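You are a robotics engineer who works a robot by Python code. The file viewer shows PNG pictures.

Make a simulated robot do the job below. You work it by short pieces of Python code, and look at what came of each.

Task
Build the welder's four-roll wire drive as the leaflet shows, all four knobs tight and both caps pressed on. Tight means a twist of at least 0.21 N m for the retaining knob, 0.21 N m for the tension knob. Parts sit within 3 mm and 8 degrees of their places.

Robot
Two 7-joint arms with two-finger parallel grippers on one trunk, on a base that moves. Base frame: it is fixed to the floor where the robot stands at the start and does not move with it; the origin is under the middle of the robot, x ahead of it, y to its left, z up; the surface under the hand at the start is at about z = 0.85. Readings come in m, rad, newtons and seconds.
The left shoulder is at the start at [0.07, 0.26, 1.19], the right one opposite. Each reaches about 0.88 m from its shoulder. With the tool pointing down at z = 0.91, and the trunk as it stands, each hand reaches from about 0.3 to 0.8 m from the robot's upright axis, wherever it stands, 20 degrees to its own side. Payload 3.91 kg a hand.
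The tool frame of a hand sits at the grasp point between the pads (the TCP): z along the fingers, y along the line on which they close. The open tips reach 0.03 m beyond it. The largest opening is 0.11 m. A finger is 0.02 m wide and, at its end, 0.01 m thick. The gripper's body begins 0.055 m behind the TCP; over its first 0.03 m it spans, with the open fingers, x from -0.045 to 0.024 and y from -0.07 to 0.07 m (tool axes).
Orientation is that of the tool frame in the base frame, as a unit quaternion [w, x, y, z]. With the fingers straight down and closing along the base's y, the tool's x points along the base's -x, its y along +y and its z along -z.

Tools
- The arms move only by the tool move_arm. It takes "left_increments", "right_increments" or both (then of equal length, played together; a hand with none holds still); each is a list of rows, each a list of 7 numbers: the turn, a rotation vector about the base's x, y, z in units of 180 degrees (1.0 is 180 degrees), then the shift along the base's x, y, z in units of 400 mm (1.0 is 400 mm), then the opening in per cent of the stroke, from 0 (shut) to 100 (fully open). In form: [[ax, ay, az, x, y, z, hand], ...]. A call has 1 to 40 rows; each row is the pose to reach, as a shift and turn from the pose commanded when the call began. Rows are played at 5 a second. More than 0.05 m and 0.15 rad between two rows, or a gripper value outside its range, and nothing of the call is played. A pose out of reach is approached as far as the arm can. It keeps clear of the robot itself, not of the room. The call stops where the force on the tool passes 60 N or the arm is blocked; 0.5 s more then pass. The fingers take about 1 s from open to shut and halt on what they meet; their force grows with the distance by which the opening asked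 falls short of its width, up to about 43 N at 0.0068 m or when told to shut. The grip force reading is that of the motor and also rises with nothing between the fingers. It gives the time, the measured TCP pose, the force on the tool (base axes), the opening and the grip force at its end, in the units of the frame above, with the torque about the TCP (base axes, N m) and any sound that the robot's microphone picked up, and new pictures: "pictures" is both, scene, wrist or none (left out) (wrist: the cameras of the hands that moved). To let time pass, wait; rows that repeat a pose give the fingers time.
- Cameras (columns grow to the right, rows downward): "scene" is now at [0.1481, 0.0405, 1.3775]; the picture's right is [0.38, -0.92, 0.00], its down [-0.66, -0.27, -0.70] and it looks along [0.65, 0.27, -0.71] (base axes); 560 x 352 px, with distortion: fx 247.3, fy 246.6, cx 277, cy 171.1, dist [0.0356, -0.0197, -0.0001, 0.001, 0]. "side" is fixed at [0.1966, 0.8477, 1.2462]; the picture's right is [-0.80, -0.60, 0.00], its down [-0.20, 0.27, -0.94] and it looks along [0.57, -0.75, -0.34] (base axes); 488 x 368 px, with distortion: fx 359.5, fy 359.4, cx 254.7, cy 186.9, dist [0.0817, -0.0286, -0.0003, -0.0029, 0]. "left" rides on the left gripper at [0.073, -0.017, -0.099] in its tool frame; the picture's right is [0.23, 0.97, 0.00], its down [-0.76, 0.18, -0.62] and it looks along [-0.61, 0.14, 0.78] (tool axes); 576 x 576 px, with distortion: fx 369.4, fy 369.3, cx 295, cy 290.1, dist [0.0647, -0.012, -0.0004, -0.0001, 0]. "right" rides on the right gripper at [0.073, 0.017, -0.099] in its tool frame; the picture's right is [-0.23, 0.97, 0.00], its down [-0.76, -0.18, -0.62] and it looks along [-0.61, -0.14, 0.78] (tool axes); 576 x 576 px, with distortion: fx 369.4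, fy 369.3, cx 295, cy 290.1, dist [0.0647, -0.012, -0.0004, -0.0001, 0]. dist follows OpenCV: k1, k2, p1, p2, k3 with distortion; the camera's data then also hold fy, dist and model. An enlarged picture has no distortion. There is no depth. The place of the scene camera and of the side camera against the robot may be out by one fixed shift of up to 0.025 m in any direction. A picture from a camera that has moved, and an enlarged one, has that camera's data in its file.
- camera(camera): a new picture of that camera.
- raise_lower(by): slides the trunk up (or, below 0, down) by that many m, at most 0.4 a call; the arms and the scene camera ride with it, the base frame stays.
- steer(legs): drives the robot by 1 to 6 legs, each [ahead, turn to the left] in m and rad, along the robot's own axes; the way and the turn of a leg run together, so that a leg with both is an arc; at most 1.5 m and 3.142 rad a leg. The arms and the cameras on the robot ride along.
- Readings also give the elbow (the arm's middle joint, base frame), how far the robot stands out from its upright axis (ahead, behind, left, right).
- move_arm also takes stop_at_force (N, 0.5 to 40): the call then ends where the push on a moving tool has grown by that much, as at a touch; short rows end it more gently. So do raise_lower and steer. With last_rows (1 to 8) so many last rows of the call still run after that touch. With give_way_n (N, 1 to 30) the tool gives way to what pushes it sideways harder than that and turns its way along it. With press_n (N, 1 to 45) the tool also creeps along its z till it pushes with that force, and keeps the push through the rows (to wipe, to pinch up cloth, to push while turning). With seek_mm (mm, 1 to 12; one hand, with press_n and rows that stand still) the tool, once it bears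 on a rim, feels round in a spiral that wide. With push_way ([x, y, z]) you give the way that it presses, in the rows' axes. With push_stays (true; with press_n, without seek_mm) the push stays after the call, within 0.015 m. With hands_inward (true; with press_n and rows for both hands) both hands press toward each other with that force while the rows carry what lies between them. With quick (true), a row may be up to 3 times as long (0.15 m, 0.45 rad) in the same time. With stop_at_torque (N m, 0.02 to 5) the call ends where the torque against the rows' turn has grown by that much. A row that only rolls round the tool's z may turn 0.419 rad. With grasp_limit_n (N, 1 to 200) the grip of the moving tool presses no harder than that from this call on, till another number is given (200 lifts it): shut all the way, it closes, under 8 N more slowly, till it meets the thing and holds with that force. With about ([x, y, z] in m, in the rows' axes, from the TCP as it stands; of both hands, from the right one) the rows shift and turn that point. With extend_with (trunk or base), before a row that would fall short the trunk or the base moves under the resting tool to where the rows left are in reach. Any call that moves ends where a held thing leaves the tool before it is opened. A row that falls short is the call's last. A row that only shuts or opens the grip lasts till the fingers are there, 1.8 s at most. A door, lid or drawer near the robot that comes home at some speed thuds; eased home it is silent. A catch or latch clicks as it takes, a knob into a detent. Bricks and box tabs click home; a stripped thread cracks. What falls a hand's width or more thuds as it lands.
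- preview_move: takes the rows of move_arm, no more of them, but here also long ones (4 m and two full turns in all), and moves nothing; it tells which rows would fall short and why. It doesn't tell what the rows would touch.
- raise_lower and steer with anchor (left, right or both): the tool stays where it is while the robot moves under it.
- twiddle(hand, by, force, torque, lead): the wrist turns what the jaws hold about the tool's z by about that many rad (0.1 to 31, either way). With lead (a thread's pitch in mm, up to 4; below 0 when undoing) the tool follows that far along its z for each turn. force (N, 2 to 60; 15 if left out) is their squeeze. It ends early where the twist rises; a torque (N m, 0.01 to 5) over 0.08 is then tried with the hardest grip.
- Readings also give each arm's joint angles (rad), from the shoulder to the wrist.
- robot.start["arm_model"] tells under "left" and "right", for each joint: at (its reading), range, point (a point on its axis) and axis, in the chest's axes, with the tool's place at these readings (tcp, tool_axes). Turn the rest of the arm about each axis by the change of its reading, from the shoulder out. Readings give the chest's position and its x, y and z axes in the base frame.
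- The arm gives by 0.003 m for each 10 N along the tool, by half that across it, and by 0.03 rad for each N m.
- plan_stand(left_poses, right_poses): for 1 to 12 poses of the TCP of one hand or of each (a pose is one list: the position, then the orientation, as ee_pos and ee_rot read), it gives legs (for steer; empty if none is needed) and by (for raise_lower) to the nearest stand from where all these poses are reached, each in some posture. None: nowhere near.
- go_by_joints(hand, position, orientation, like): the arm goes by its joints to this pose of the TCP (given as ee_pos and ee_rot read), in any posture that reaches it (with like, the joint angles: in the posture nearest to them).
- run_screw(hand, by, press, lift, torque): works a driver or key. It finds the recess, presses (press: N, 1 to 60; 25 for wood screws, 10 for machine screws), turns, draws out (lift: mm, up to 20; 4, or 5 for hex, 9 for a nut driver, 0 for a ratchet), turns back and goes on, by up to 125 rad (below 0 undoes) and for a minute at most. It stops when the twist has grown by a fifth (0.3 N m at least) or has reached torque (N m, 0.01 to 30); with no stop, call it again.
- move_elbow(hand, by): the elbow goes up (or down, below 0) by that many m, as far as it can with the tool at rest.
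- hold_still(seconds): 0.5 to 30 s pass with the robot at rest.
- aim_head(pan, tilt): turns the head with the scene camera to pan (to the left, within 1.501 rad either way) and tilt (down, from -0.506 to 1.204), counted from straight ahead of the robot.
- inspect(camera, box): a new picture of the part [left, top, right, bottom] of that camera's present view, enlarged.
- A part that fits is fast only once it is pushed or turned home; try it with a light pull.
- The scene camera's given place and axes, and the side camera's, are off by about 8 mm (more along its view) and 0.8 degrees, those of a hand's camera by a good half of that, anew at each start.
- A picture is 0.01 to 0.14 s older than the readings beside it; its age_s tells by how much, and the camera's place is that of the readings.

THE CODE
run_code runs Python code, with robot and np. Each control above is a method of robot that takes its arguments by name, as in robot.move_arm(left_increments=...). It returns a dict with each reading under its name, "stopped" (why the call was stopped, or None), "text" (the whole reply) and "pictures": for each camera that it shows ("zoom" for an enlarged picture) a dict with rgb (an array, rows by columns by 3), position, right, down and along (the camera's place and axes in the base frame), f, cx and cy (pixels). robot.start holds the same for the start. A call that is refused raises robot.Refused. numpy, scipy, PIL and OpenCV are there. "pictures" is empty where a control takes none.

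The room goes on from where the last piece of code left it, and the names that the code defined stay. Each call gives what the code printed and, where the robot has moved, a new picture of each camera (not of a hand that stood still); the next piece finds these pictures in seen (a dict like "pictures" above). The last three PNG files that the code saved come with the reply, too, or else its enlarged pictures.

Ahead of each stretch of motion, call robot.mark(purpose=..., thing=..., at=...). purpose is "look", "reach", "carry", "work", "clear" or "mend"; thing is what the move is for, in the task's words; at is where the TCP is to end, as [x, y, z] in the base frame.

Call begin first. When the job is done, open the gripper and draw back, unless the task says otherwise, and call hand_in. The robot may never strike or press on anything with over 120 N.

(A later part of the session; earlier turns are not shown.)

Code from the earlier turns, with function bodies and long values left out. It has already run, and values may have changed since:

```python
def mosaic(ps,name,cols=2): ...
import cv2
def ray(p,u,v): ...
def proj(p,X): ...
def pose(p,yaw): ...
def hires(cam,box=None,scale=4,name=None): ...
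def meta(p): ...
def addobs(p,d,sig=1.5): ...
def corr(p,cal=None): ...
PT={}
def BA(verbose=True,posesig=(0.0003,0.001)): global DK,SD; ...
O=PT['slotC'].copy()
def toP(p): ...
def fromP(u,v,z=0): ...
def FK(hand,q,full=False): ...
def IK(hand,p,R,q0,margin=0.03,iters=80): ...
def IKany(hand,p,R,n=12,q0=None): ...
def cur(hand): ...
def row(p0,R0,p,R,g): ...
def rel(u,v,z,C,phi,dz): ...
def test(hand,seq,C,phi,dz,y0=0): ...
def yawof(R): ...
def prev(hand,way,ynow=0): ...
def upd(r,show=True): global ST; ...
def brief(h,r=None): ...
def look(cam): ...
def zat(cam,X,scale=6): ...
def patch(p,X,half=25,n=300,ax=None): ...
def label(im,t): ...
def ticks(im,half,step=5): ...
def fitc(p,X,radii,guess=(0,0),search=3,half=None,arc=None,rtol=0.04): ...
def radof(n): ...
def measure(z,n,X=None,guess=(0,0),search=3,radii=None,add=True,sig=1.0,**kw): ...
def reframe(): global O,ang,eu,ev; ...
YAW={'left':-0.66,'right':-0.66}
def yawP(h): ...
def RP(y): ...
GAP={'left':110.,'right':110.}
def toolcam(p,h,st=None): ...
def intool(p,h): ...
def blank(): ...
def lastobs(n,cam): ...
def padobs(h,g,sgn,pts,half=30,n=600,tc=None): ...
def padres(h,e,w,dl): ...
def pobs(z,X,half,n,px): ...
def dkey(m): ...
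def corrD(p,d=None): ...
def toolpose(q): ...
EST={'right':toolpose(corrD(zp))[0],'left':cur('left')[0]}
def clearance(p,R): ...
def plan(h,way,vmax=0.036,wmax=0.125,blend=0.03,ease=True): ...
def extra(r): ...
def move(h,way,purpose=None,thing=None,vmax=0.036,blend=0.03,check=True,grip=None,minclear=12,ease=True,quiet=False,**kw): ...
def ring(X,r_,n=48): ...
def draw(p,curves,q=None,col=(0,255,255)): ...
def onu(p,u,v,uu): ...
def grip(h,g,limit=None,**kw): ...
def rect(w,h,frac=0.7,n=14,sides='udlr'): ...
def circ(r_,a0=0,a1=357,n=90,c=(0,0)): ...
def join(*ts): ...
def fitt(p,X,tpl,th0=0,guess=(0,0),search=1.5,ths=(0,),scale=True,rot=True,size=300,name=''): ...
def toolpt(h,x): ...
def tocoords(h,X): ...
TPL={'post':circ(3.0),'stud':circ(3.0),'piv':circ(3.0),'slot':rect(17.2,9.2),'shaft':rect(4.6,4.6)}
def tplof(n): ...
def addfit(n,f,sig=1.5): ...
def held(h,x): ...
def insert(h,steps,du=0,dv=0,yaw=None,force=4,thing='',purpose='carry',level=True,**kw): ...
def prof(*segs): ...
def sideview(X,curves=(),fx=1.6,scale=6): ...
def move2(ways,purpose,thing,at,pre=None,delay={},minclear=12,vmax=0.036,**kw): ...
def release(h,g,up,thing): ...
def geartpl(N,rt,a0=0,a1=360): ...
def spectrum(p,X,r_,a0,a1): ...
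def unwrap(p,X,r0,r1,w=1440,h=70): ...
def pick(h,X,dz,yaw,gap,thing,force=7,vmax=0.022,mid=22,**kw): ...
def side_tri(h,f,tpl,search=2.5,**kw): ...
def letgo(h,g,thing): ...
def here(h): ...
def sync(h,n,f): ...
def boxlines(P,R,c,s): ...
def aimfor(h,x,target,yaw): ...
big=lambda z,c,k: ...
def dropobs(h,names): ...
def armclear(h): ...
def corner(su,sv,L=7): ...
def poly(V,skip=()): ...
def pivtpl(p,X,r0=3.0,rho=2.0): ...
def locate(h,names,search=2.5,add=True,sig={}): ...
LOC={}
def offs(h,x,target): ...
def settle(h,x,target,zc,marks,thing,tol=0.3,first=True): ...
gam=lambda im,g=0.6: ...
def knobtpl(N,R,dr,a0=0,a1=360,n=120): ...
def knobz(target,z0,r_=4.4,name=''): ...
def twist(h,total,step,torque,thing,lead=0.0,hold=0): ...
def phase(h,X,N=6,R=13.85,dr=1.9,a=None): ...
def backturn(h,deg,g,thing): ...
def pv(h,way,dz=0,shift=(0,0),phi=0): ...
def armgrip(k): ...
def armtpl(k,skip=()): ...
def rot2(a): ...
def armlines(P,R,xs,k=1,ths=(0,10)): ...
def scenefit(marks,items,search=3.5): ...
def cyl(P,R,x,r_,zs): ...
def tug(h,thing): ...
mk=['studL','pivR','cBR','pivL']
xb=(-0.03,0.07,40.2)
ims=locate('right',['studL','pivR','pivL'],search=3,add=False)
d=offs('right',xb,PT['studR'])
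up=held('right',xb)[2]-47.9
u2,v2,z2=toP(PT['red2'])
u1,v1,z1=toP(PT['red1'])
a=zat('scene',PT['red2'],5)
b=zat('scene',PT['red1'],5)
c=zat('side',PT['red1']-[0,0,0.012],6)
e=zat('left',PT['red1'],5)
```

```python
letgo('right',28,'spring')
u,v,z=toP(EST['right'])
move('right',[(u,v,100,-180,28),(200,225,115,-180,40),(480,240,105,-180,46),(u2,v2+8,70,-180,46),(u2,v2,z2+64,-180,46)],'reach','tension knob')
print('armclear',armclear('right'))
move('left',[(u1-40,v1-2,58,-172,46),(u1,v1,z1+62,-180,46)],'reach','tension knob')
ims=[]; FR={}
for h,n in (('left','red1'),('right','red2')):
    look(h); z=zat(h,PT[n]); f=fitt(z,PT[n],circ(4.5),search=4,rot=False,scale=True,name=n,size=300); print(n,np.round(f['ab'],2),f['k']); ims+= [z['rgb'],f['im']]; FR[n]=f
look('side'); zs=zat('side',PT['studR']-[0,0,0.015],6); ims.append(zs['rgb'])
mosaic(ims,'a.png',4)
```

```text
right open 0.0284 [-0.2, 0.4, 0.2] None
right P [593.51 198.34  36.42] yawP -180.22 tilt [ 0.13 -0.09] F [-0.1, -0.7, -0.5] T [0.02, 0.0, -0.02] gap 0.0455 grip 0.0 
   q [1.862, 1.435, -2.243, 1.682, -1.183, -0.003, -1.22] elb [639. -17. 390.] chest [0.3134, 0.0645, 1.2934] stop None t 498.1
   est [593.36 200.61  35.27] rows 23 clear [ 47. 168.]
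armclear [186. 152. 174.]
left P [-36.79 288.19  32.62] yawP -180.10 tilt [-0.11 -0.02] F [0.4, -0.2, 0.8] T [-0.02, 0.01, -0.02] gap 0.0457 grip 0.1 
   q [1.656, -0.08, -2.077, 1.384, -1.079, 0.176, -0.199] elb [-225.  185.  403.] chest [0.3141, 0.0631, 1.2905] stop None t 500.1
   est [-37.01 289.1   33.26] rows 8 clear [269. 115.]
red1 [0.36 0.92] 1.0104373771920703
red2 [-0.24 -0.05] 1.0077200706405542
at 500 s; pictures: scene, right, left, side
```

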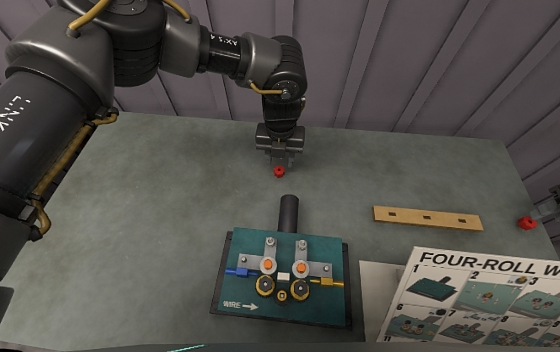

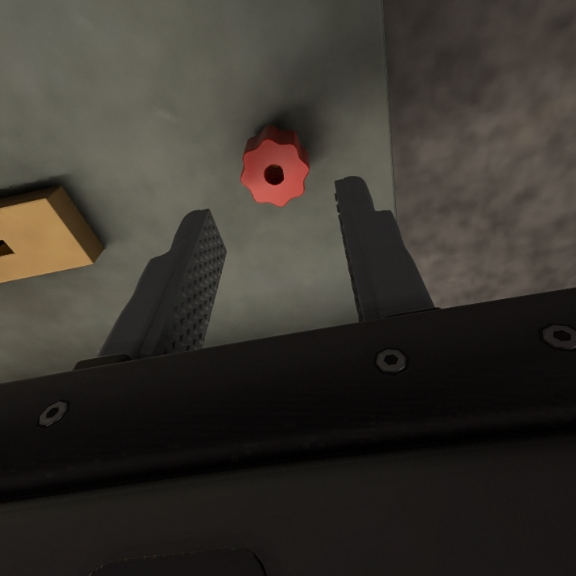

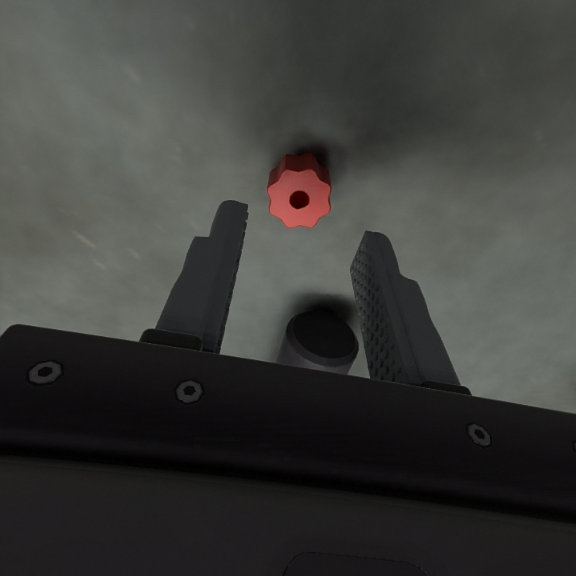

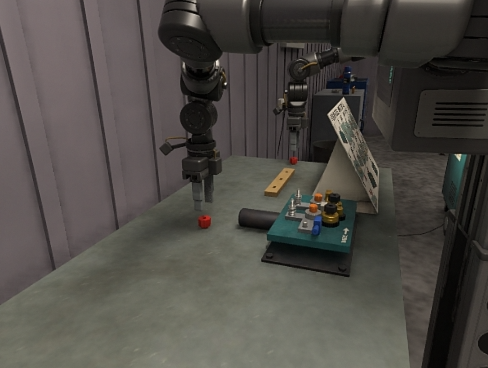

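View /workdir/runs/start0/a.png

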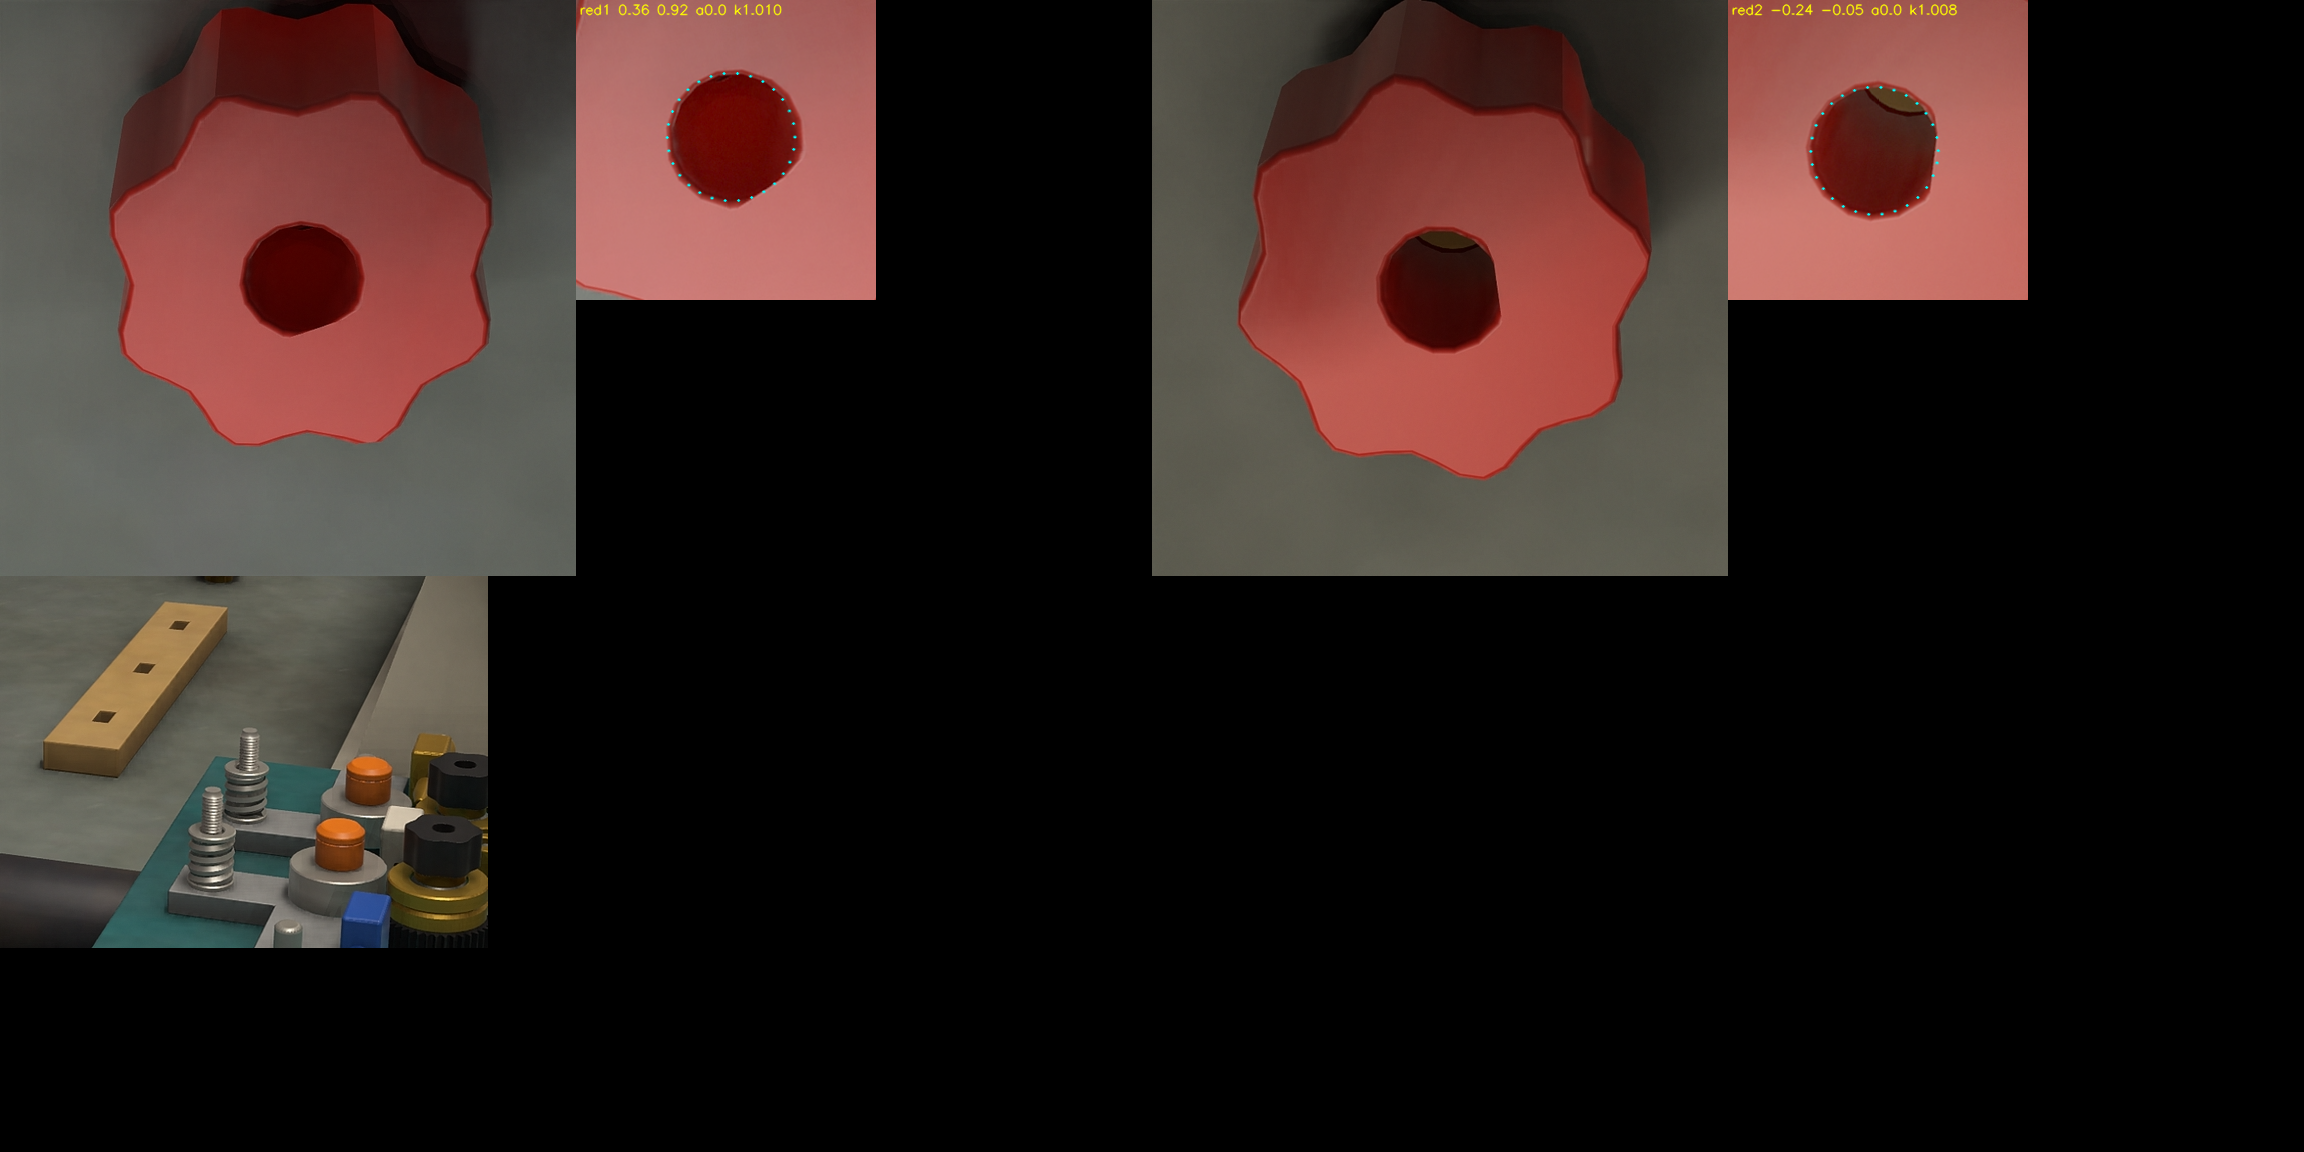

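```python
print(np.hypot(*TPL['red'][0].T).min(),np.hypot(*TPL['red'][0].T).max())
ims=[]
for h,n in (('left','red1'),('right','red2')):
    look(h); z=zat(h,PT[n],5); f=fitt(z,PT[n],knobtpl(8,15.0,1.6),search=2.5,ths=np.arange(0,45,3),rot=True,scale=True,name=n,size=500); print(n,np.round(f['ab'],2),f['th'],f['k']); ims+= [f['im']]; FR[n]=f
mosaic(ims,'b.png',2)
```

```text
4.599999999999999 4.6000000000000005
red1 [0.63 0.84] 37.7637661064048 1.018046036790821
red2 [-0.17 -0.04] 41.813479244149484 1.01923093579856
at 500 s; pictures: b.png
```

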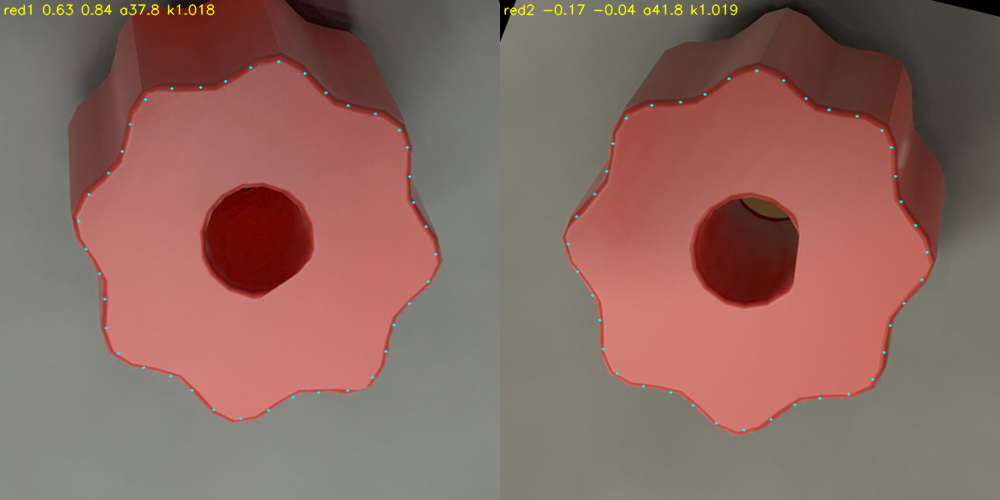

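```python
TPL['red']=circ(4.6); KT=knobtpl(8,15.35,1.8)
sync('right','red2',FR['red2']); sync('left','red1',FR['red1'])
g=pick('left',PT['red1'],17,-180,44,'tension knob',force=9)
look('left'); X=toolpt('left',(0,0,17)); z=zat('left',X,4); f=fitt(z,X,KT,search=2.5,ths=np.arange(0,45,3),name='red',size=330); xs=tocoords('left',f['X']); print('knob in tool',xs.round(2),f['k'],f['th'])
assert 27<g<34 and np.hypot(*xs[:2])<3
u,v,z=toP(EST['left']); vt=67.1-xs[0]
move('left',[(u,v,30,-180,None),(-35,180,104,-180,None),(-34,vt,108,-180,None),(-34,vt,97,-180,None)],'carry','tension knob')
mk=['studR','pivL','cBL','capR']
ims=locate('left',mk,add=False)
X=toolpt('left',xs); z=zat('left',X,4); f2=fitt(z,X,KT,search=2,th0=f['th'],name='red',size=330); xs2=tocoords('left',f2['X']); print('knob in tool',xs2.round(2),f2['k'],f2['th'])
look('side'); zs2=zat('side',PT['studL']+[0,0,0.005],6)
mosaic(ims,'a.png',6); mosaic([f['im'],f2['im'],zs2['rgb']],'b.png',3)
```

```text
sync [594.94 197.44  37.18]
sync [-35.71 288.24  33.55]
left gap 0.031 grip 9.9 F [-0.1, 0.5, 0.0] stop None
knob in tool [-0.69  0.11 17.  ] 1.00347714037318 38.04096725050584
left P [-36.86  68.54  97.12] yawP -179.99 tilt [ 0.02 -0.11] F [1.0, 0.6, -0.7] T [0.03, -0.04, 0.01] gap 0.031 grip 9.6 
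   q [1.761, -0.079, -1.871, 2.29, -1.21, -0.058, 0.646] elb [-224.  183.  450.] chest [0.3144, 0.0635, 1.2909] stop None t 505.6
   est [-34.    67.79  97.  ] rows 11 clear [137. 118.]
left tool [-36.36  69.94  97.08] was [-34.    67.79  97.  ] yaw -180.01 tilt [-0.03  0.05] d [ 0.4 -1.3 -0.6  0.3  0.2 -1.6] res px {'studR': [2.0, -3.0], 'pivL': [4.0, -1.0], 'cBL': [0.0, -0.0], 'capR': [-17.0, 15.0]}
knob in tool [-0.75  0.08 17.  ] 1.001427279245937 37.715038026713984
at 506 s; pictures: scene, left, side, a.png, b.png
```

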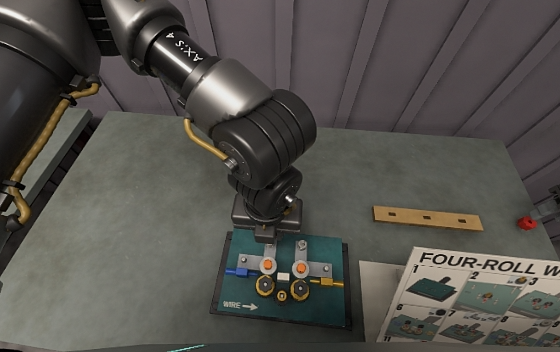

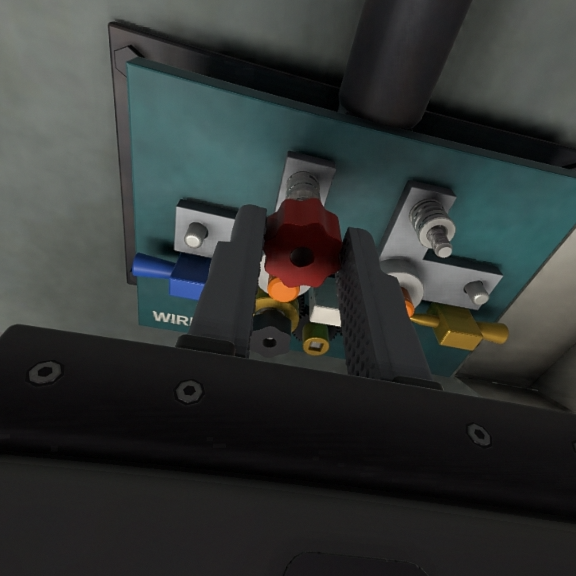

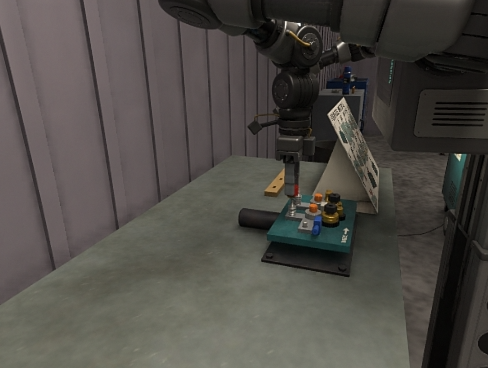

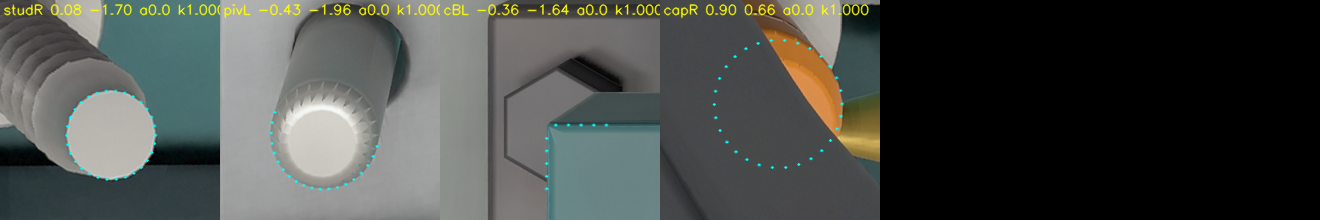

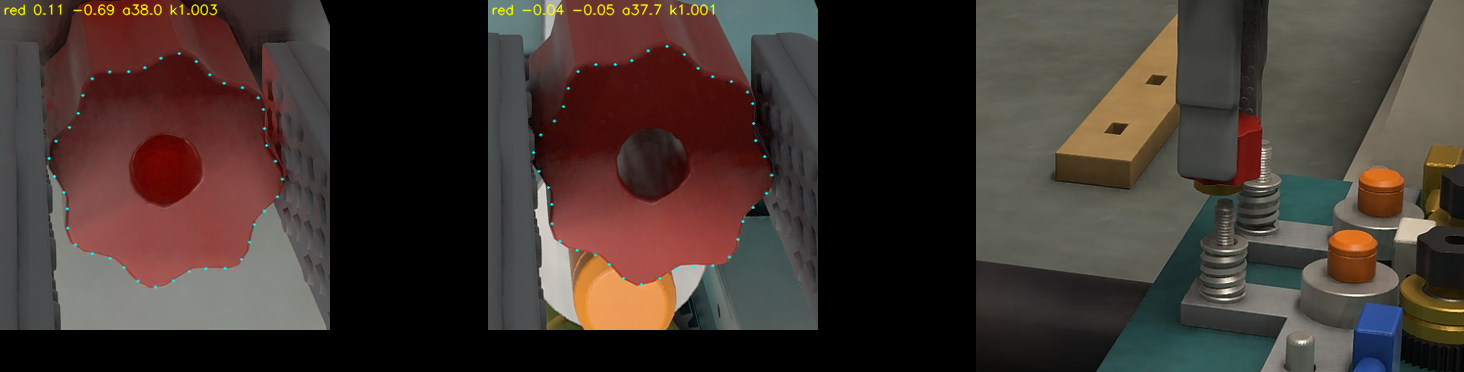

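```python
mk=['studR','pivL','cBL','pivR','kL']
ims=locate('left',mk,add=False)
xb=(-0.68,0.09,43.1)
d,up=settle('left',xb,PT['studL'],47.9,mk,'tension knob')
mosaic(ims,'a.png',5)
if np.hypot(*d[:2])<0.8 and LOC['left']<6:
    r=insert('left',prof((0.5,0.5),(up+16,1.0)),du=d[0],dv=d[1],thing='tension knob',force=4,level=False)
    ims=locate('left',['studR','pivL','cBL','pivR'],add=False)
    X=toolpt('left',xs2); z=zat('left',X,4); f3=fitt(z,X,KT,search=2,th0=f2['th'],name='red',size=330); xs3=tocoords('left',f3['X']); print('knob in tool',xs3.round(2),f3['k'],f3['th'],'top',held('left',xs3).round(2))
    look('side'); zs2=zat('side',PT['studL'],6); mosaic([f3['im'],zs2['rgb']],'b.png')
```

```text
left tool [-36.19  70.    97.  ] was [-36.36  69.94  97.08] yaw -179.95 tilt [-0.03  0.12] d [ 0.6 -1.3 -0.5  0.   0.5 -0.2] res px {'studR': [0.0, -0.0], 'pivL': [2.0, -1.0], 'cBL': [0.0, -1.0], 'pivR': [-5.0, -0.0], 'kL': [0.0, 2.0]}
off [ 2.16 -2.18] above rim 6.0
left tool [-32.3   66.91  91.82] was [-34.03  67.82  92.2 ] yaw -180.03 tilt [0.01 0.14] d [ 0.1 -0.1  0.8  0.8  0.4  0.5] res px {'studR': [0.0, -2.0], 'pivL': [2.0, -1.0], 'cBL': [0.0, -0.0], 'pivR': [-5.0, 1.0], 'kL': [0.0, 3.0]}
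off [-1.71  0.87] above rim 0.8
left tool [-34.05  68.43  91.51] was [-34.01  67.79  91.5 ] yaw -179.95 tilt [-0.06  0.11] d [ 0.5  0.1 -0.4  0.4  0.7 -1. ] res px {'studR': [0.0, -0.0], 'pivL': [2.0, -1.0], 'cBL': [0.0, -1.0], 'pivR': [-6.0, 1.0], 'kL': [-0.0, 2.0]}
final off [ 0.02 -0.59] above rim 0.5
at 507 s; pictures: scene, left, side, a.png
```

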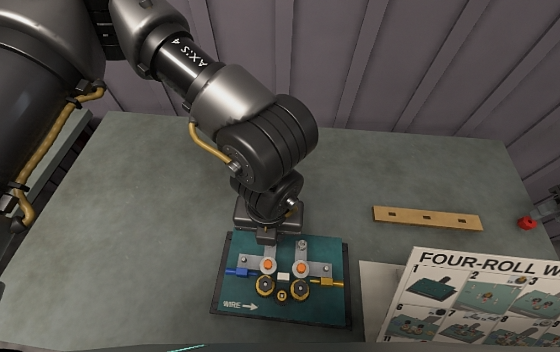

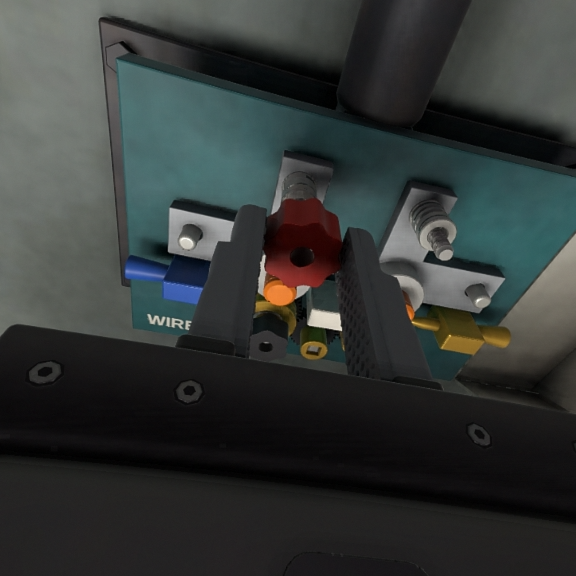

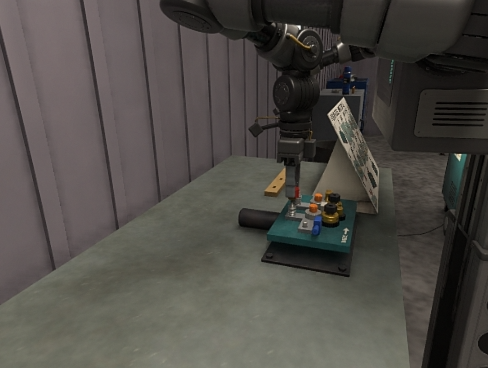

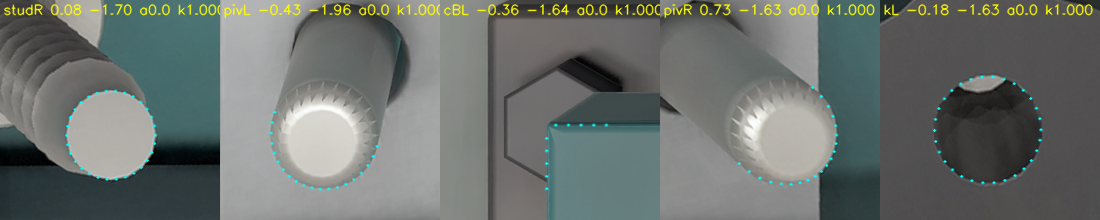

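```python
r=insert('left',prof((0.5,0.5),(up+16,1.0)),du=d[0],dv=d[1],thing='tension knob',force=4,level=False)
ims=locate('left',['studR','pivL','cBL','pivR'],add=False)
X=toolpt('left',xs2); z=zat('left',X,4); f3=fitt(z,X,KT,search=2,th0=f2['th'],name='red',size=330); xs3=tocoords('left',f3['X']); print('knob in tool',xs3.round(2),f3['k'],f3['th'],'top',held('left',xs3).round(2))
look('side'); zs2=zat('side',PT['studL'],6); mosaic([f3['im'],zs2['rgb']],'b.png')
```

```text
left P [-34.71  66.76  78.82] yawP -179.99 tilt [ 0.24 -0.08] F [1.5, 2.0, 1.0] T [0.05, -0.04, -0.01] gap 0.0313 grip 9.7 
   q [1.721, -0.094, -1.902, 2.272, -1.213, -0.101, 0.641] elb [-216.  186.  432.] chest [0.3145, 0.0634, 1.2909] stop stopped in row 14 (left hand): the force on the tool changed by as much as was asked; the commanded pose now lies on the row's line, as far along as the tool got t 510.2
   est [-34.04  67.84  78.82]
   >> ["stopped in row 14 (left hand): the force on the tool changed by as much as was asked; the commanded pose now lies on the row's line, as far along as the tool got"]
left tool [-34.03  67.41  79.85] was [-34.04  67.84  78.82] yaw -179.99 tilt [0.17 0.23] d [ 0.2  1.1 -0.   0.2  0.1  1.2] res px {'studR': [1.0, -1.0], 'pivL': [2.0, 0.0], 'cBL': [-1.0, 1.0], 'pivR': [-4.0, 1.0]}
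knob in tool [ 0.07 -0.1  17.  ] 1.0151731062608607 38.82647520583053 top [-34.2   67.53  62.84]
at 510 s; pictures: scene, left, side, b.png
```

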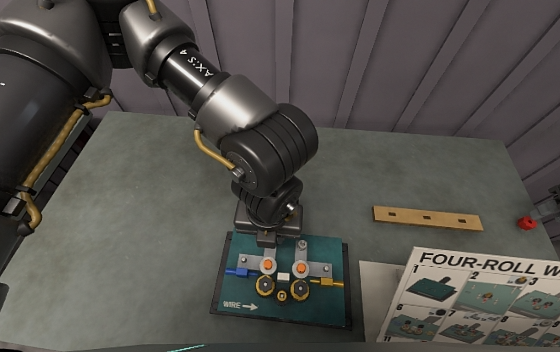

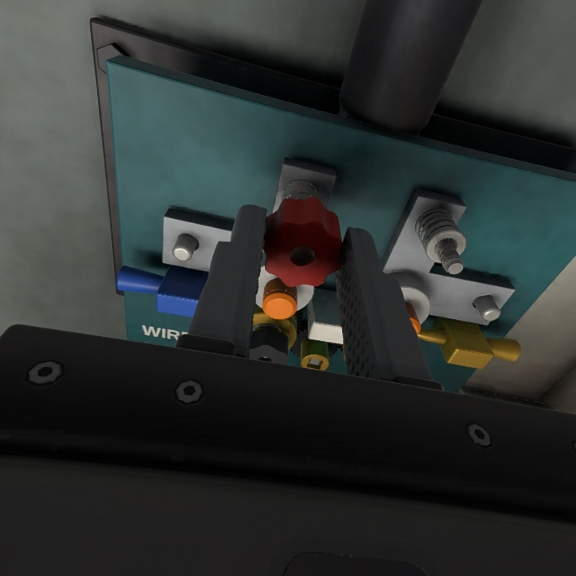

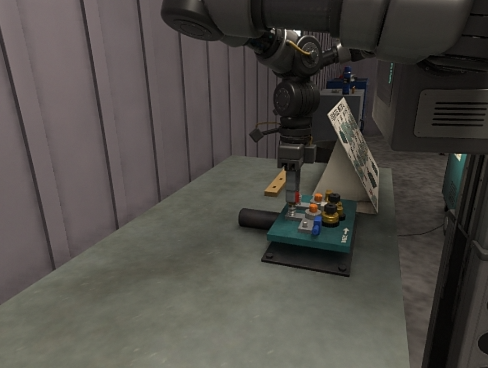

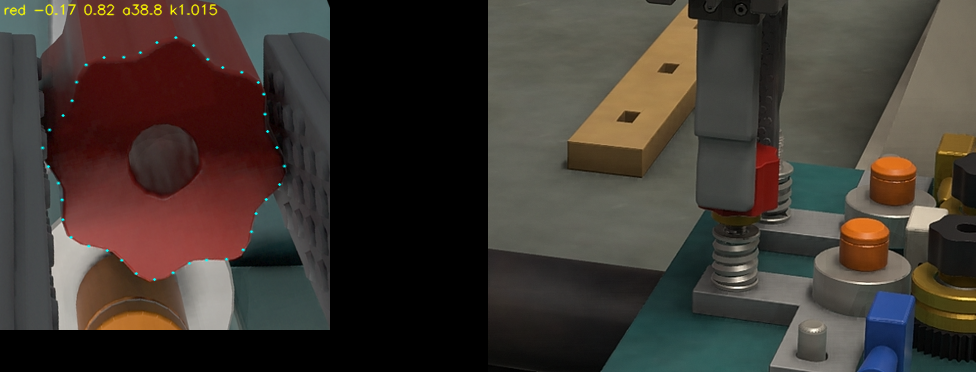

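```python
h='left'
robot.mark(purpose='work',thing='tension knob',at=[float(a) for a in EST[h]-[0,0,0.006]])
r=upd(robot.move_arm(left_increments=[[0,0,0,0,0,0,29.0/1.1]],grasp_limit_n=200)); brief(h)
r=upd(robot.twiddle(hand=h,by=31,force=15,lead=1.25,torque=0.3)); print(r['text'][-600:]); brief(h)
look('side'); zs2=zat('side',PT['studL'],6); look(h); z=zat(h,fromP(-34,67.1,59),4); mosaic([z['rgb'],zs2['rgb']],'b.png')
```

```text
left P [-34.71  66.76  78.82] yawP -179.99 tilt [ 0.24 -0.08] F [1.8, 2.2, 1.3] T [0.07, -0.04, 0.01] gap 0.0313 grip 9.3 
   q [1.721, -0.094, -1.902, 2.272, -1.213, -0.101, 0.641] elb [-216.  186.  432.] chest [0.3145, 0.0633, 1.2909] stop None t 510.5
right_contact_force: [-0.8, -0.6, 0.3]
right_mean force: [-0.16, 0.03, 0.14]
right_wrist_torque: [-0.01, -0.01, -0.01]
right_finger_gap: 0.0455
right_finger_force: 0.0
right_joint angles: [1.848, 1.44, -2.215, 1.684, -1.199, -0.005, -1.222]
right_elbow: [0.7139, -0.4486, 1.2937]
trunk travel left (down, up): [-0.8, 0.14]
robot x, y, heading: [0.3126, 0.0641, 0.435]
stands out: [0.518, 0.284, 0.323, 0.695]
chest position: [0.3142, 0.0631, 1.2909]
chest axes: [[0.9064, 0.4225, -0.0001], [-0.4225, 0.9064, 0.0003], [0.0002, -0.0002, 1.0]]
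head pan, tilt: [0.0, 1.0]
fingers rolled: 18.85
strokes: 7
left P [-34.94  67.05  75.32] yawP -0.57 tilt [-0.7   0.01] F [1.0, 1.1, -0.5] T [-0.02, 0.0, 0.01] gap 0.0477 grip 0.1 
   q [1.534, -0.037, -1.723, 2.265, -1.464, -0.126, -2.541] elb [-237.  187.  369.] chest [0.3142, 0.0631, 1.2909] stop None t 573.0
at 573 s; pictures: scene, left, side, b.png
```

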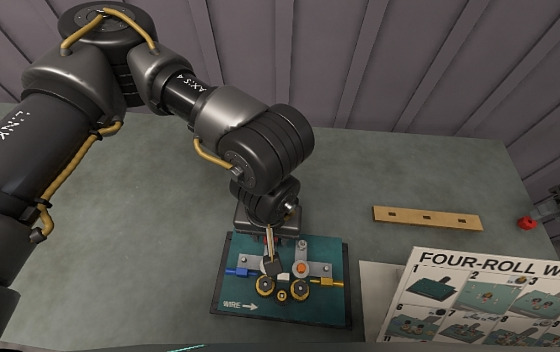

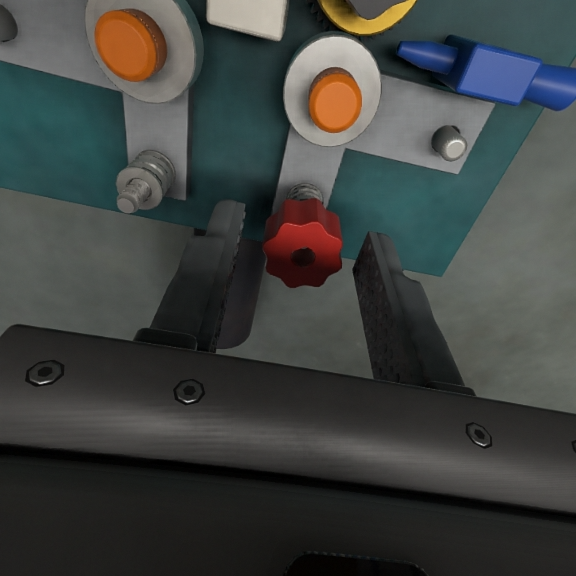

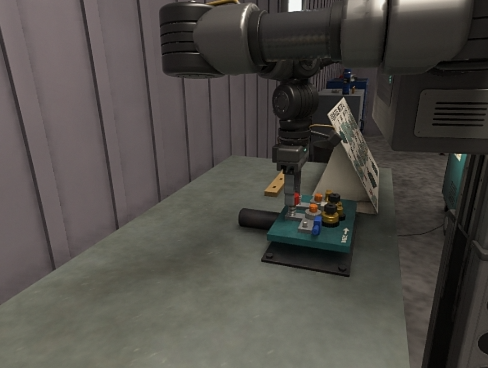

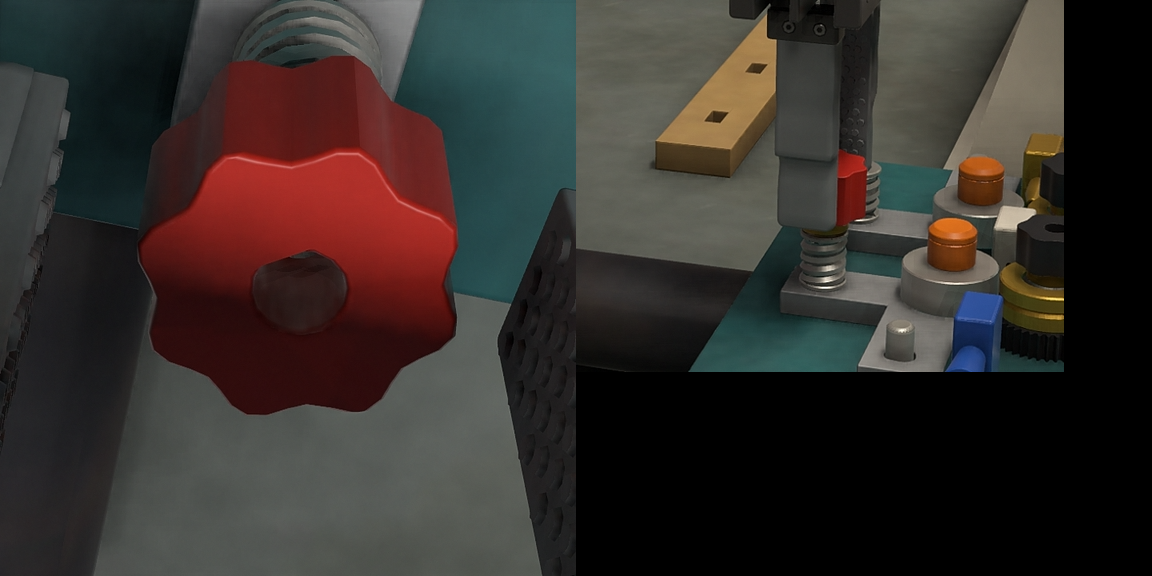

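```python
YAW[h]=-360; yawP(h); EST[h]=cur(h)[0]; GAP[h]=47.7
def redtop(h,stud,z0):
    """top height and lobe phase of a red knob on its stud, from the hand camera (after locate)"""
    X=np.r_[PT[stud][:2],O[2]+z0/1000]; z=zat(h,X,4); f=fitt(z,X,KT,search=3,ths=np.arange(0,45,3),name='red',size=330)
    o,w=ray(corrD(z),*proj(corr(z),f['X'])[0]); t=(X[:2]-o[:2])@w[:2]/(w[:2]@w[:2]); P=toP(o+t*w); print('red top',P.round(2),'phase %.1f'%(f['th']%45),'k %.3f'%f['k']); return P[2],f['im']
locate(h,['studR','pivL','capL','capR'],add=False); redtop(h,'studL',60)
robot.mark(purpose='work',thing='tension knob',at=[float(a) for a in EST[h]-[0,0,0.003]])
r=upd(robot.twiddle(hand=h,by=31,force=15,lead=1.25,torque=0.3)); print(r['text'][-260:]); print(r['stopped']); brief(h)
look('side'); zs2=zat('side',PT['studL'],6); look(h); z=zat(h,fromP(-34,67.1,58),4); mosaic([z['rgb'],zs2['rgb']],'b.png')
```

```text
left tool [-34.    66.56  75.43] was [-34.94  67.05  75.32] yaw -0.77 tilt [-0.31 -0.76] d [-0.7 -0.9  1.   0.4  0.2  1. ] res px {'studR': [-2.0, 2.0], 'pivL': [-2.0, -1.0], 'capL': [-0.0, -2.0], 'capR': [2.0, 0.0]}
red top [-34.08  67.1   58.29] phase 38.8 k 1.002
 0.695]
chest position: [0.3142, 0.0631, 1.2909]
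chest axes: [[0.9064, 0.4225, -0.0001], [-0.4225, 0.9064, 0.0003], [0.0002, -0.0002, 1.0]]
head pan, tilt: [0.0, 1.0]
fingers rolled: 6.336
strokes: 6
stopped: the twist at the wrist rose to the torque asked for
the twist at the wrist rose to the torque asked for
left P [-35.    67.17  71.72] yawP 152.54 tilt [-0.36 -0.2 ] F [0.1, 0.5, 0.1] T [-0.01, 0.02, -0.02] gap 0.0474 grip 0.0 
   q [1.522, -0.042, -1.723, 2.262, -1.48, -0.136, 0.136] elb [-237.  187.  366.] chest [0.3142, 0.0631, 1.2909] stop the twist at the wrist rose to the torque asked for t 628.2
at 628 s; pictures: scene, left, side, b.png
```

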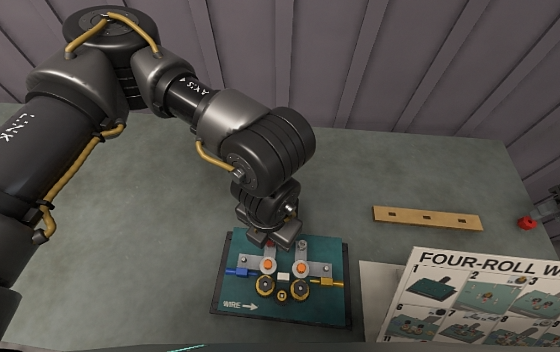

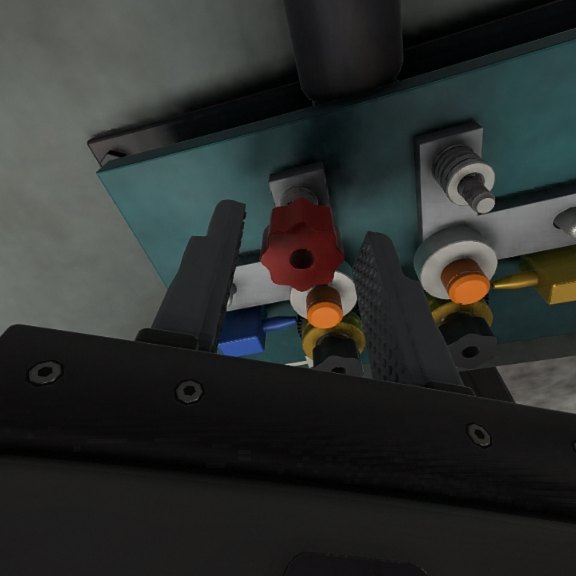

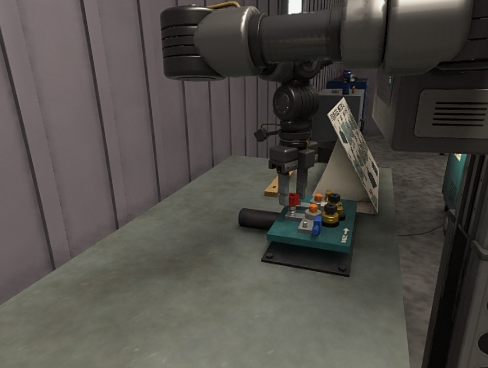

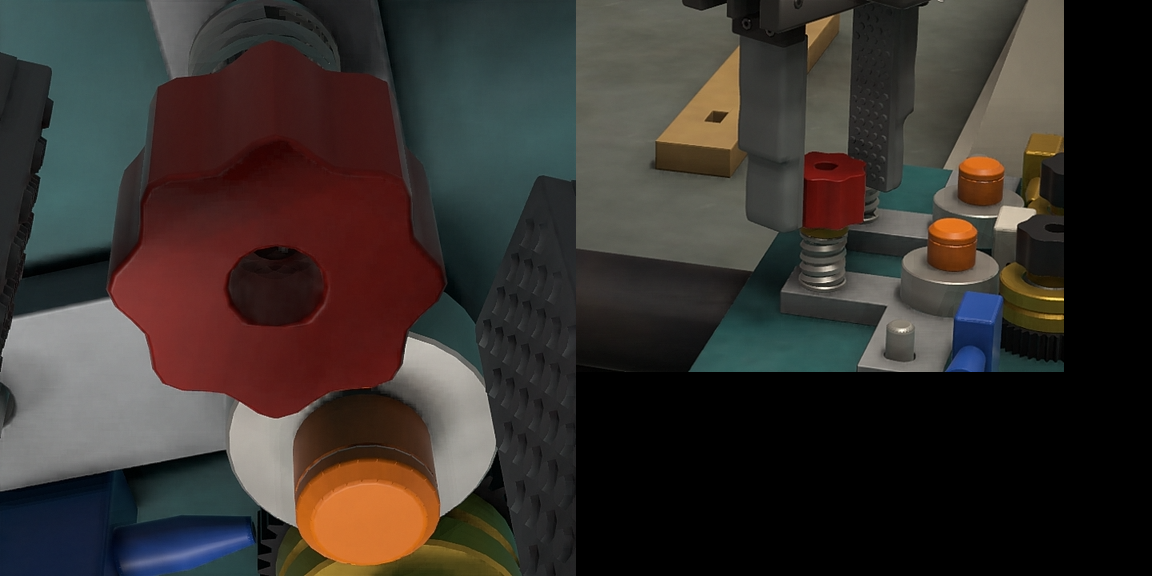

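```python
YAW[h]=-207; yawP(h); EST[h]=cur(h)[0]; GAP[h]=47.4
locate(h,['studR','capL','capR','cBL','kR'],add=False); zt,im=redtop(h,'studL',57)
zk,im2=knobz(PT['studL'],57,4.6)
zs2=zat('side',PT['studL']-[0,0,0.012],6)
mosaic([im,im2,cv2.resize(zs2['rgb'],None,fx=2,fy=2,interpolation=cv2.INTER_CUBIC)],'b.png',3)
```

```text
left tool [-33.99  67.66  72.89] was [-35.    67.17  71.72] yaw 152.44 tilt [-0.07 -0.42] d [ 1.  -0.3  0.4  0.4 -0.5 -0.1] res px {'studR': [0.0, -1.0], 'capL': [0.0, -1.0], 'capR': [-3.0, 0.0], 'cBL': [0.0, 0.0], 'kR': [2.0, 1.0]}
red top [-34.17  67.15  57.06] phase 32.0 k 1.030
knob top [-34.1   67.49  58.15]
at 628 s; pictures: none, as the robot has not moved
```

View /workdir/runs/start0/b.png

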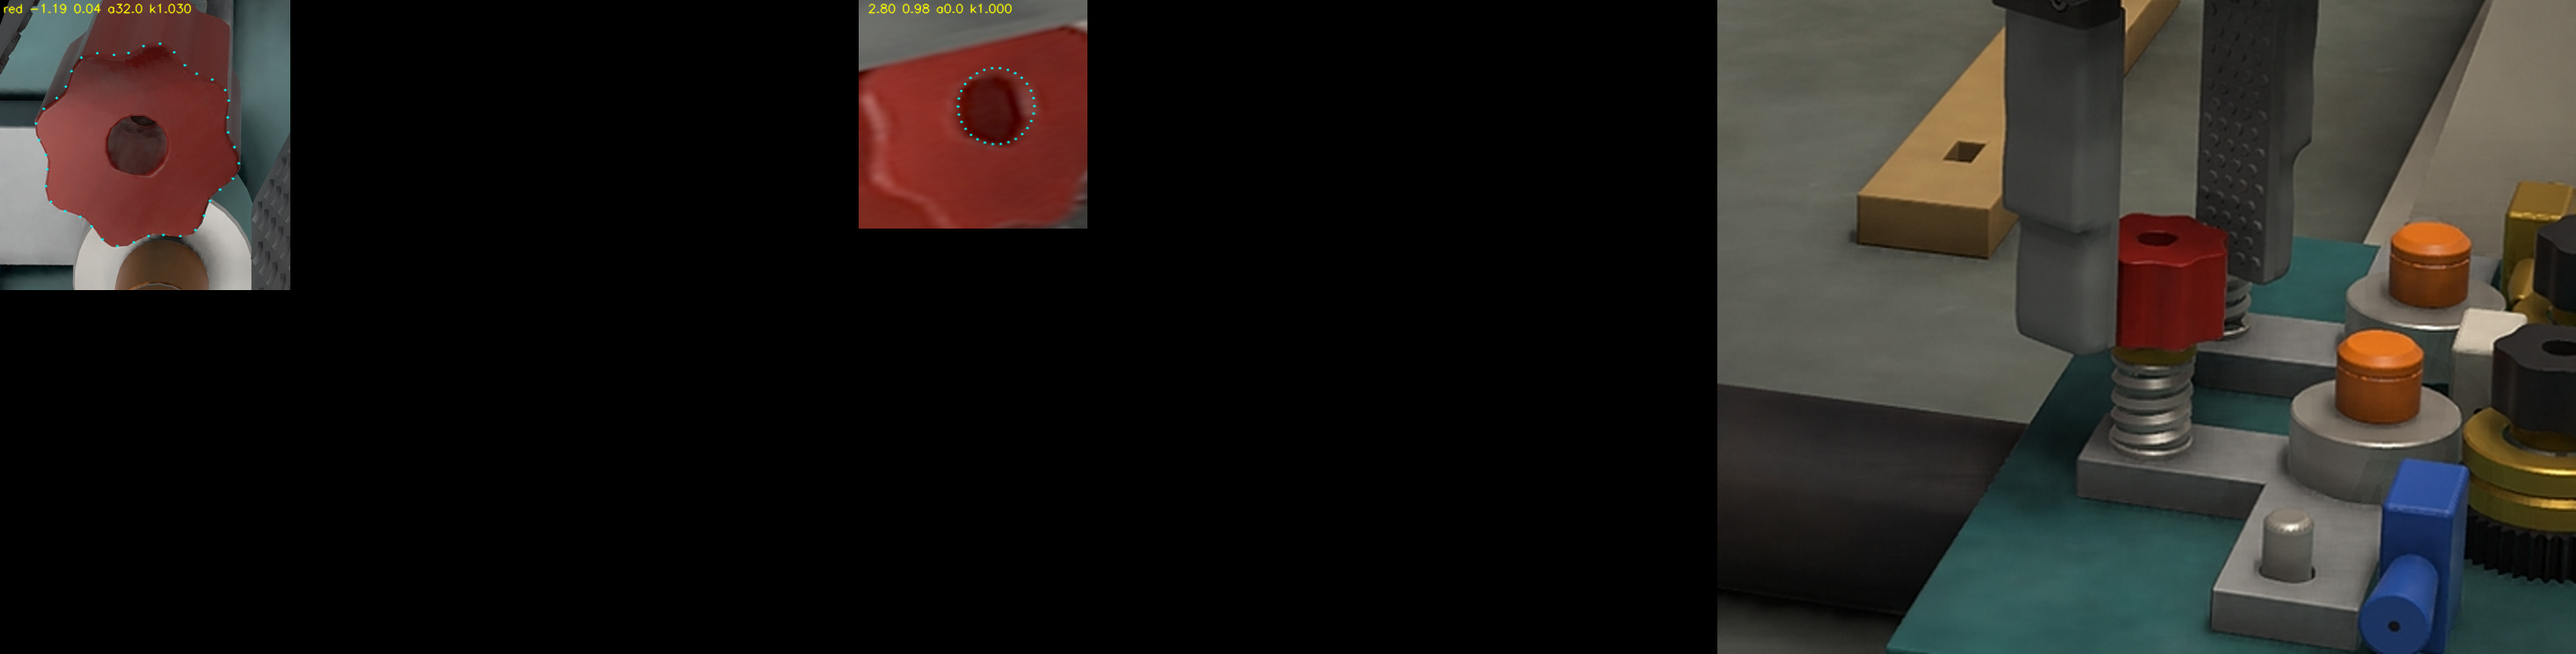

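```python
u,v,z=toP(EST['left'])
move('left',[(u,v,112,YAW['left'],48),(-110,120,125,-195,48),(-260,230,110,-170,48)],'clear','tension knob')
h='right'
look(h); z=zat(h,PT['red2'],5); f=fitt(z,PT['red2'],KT,search=2.5,ths=np.arange(0,45,3),name='red2',size=330); sync(h,'red2',f)
g=pick(h,PT['red2'],17,-180,44,'tension knob',force=9)
print('armclear',armclear(h))
look(h); X=toolpt(h,(0,0,17)); z=zat(h,X,4); f=fitt(z,X,KT,search=2.5,ths=np.arange(0,45,3),name='red',size=330); xs=tocoords(h,f['X']); print('knob in tool',xs.round(2),f['k'],f['th'])
mosaic([f['im']],'c.png',1)
```

```text
left P [-261.68  230.74  109.42] yawP -169.81 tilt [-0.22 -0.06] F [-0.1, -0.4, 0.0] T [0.02, 0.0, 0.0] gap 0.0474 grip 0.0 
   q [1.82, 0.559, -2.014, 1.929, -1.206, 0.093, -0.168] elb [-452.  113.  457.] chest [0.3141, 0.0632, 1.2903] stop None t 630.8
   est [-260.  230.  110.] rows 11 clear [138. 171.]
sync [594.91 197.66  37.05]
right gap 0.0317 grip 8.4 F [0.3, -0.3, -1.5] stop None
armclear [167. 130. 177.]
knob in tool [ 0.19  0.02 17.  ] 1.0002287801462635 41.78393560642177
at 635 s; pictures: scene, right, left, side, c.png
```

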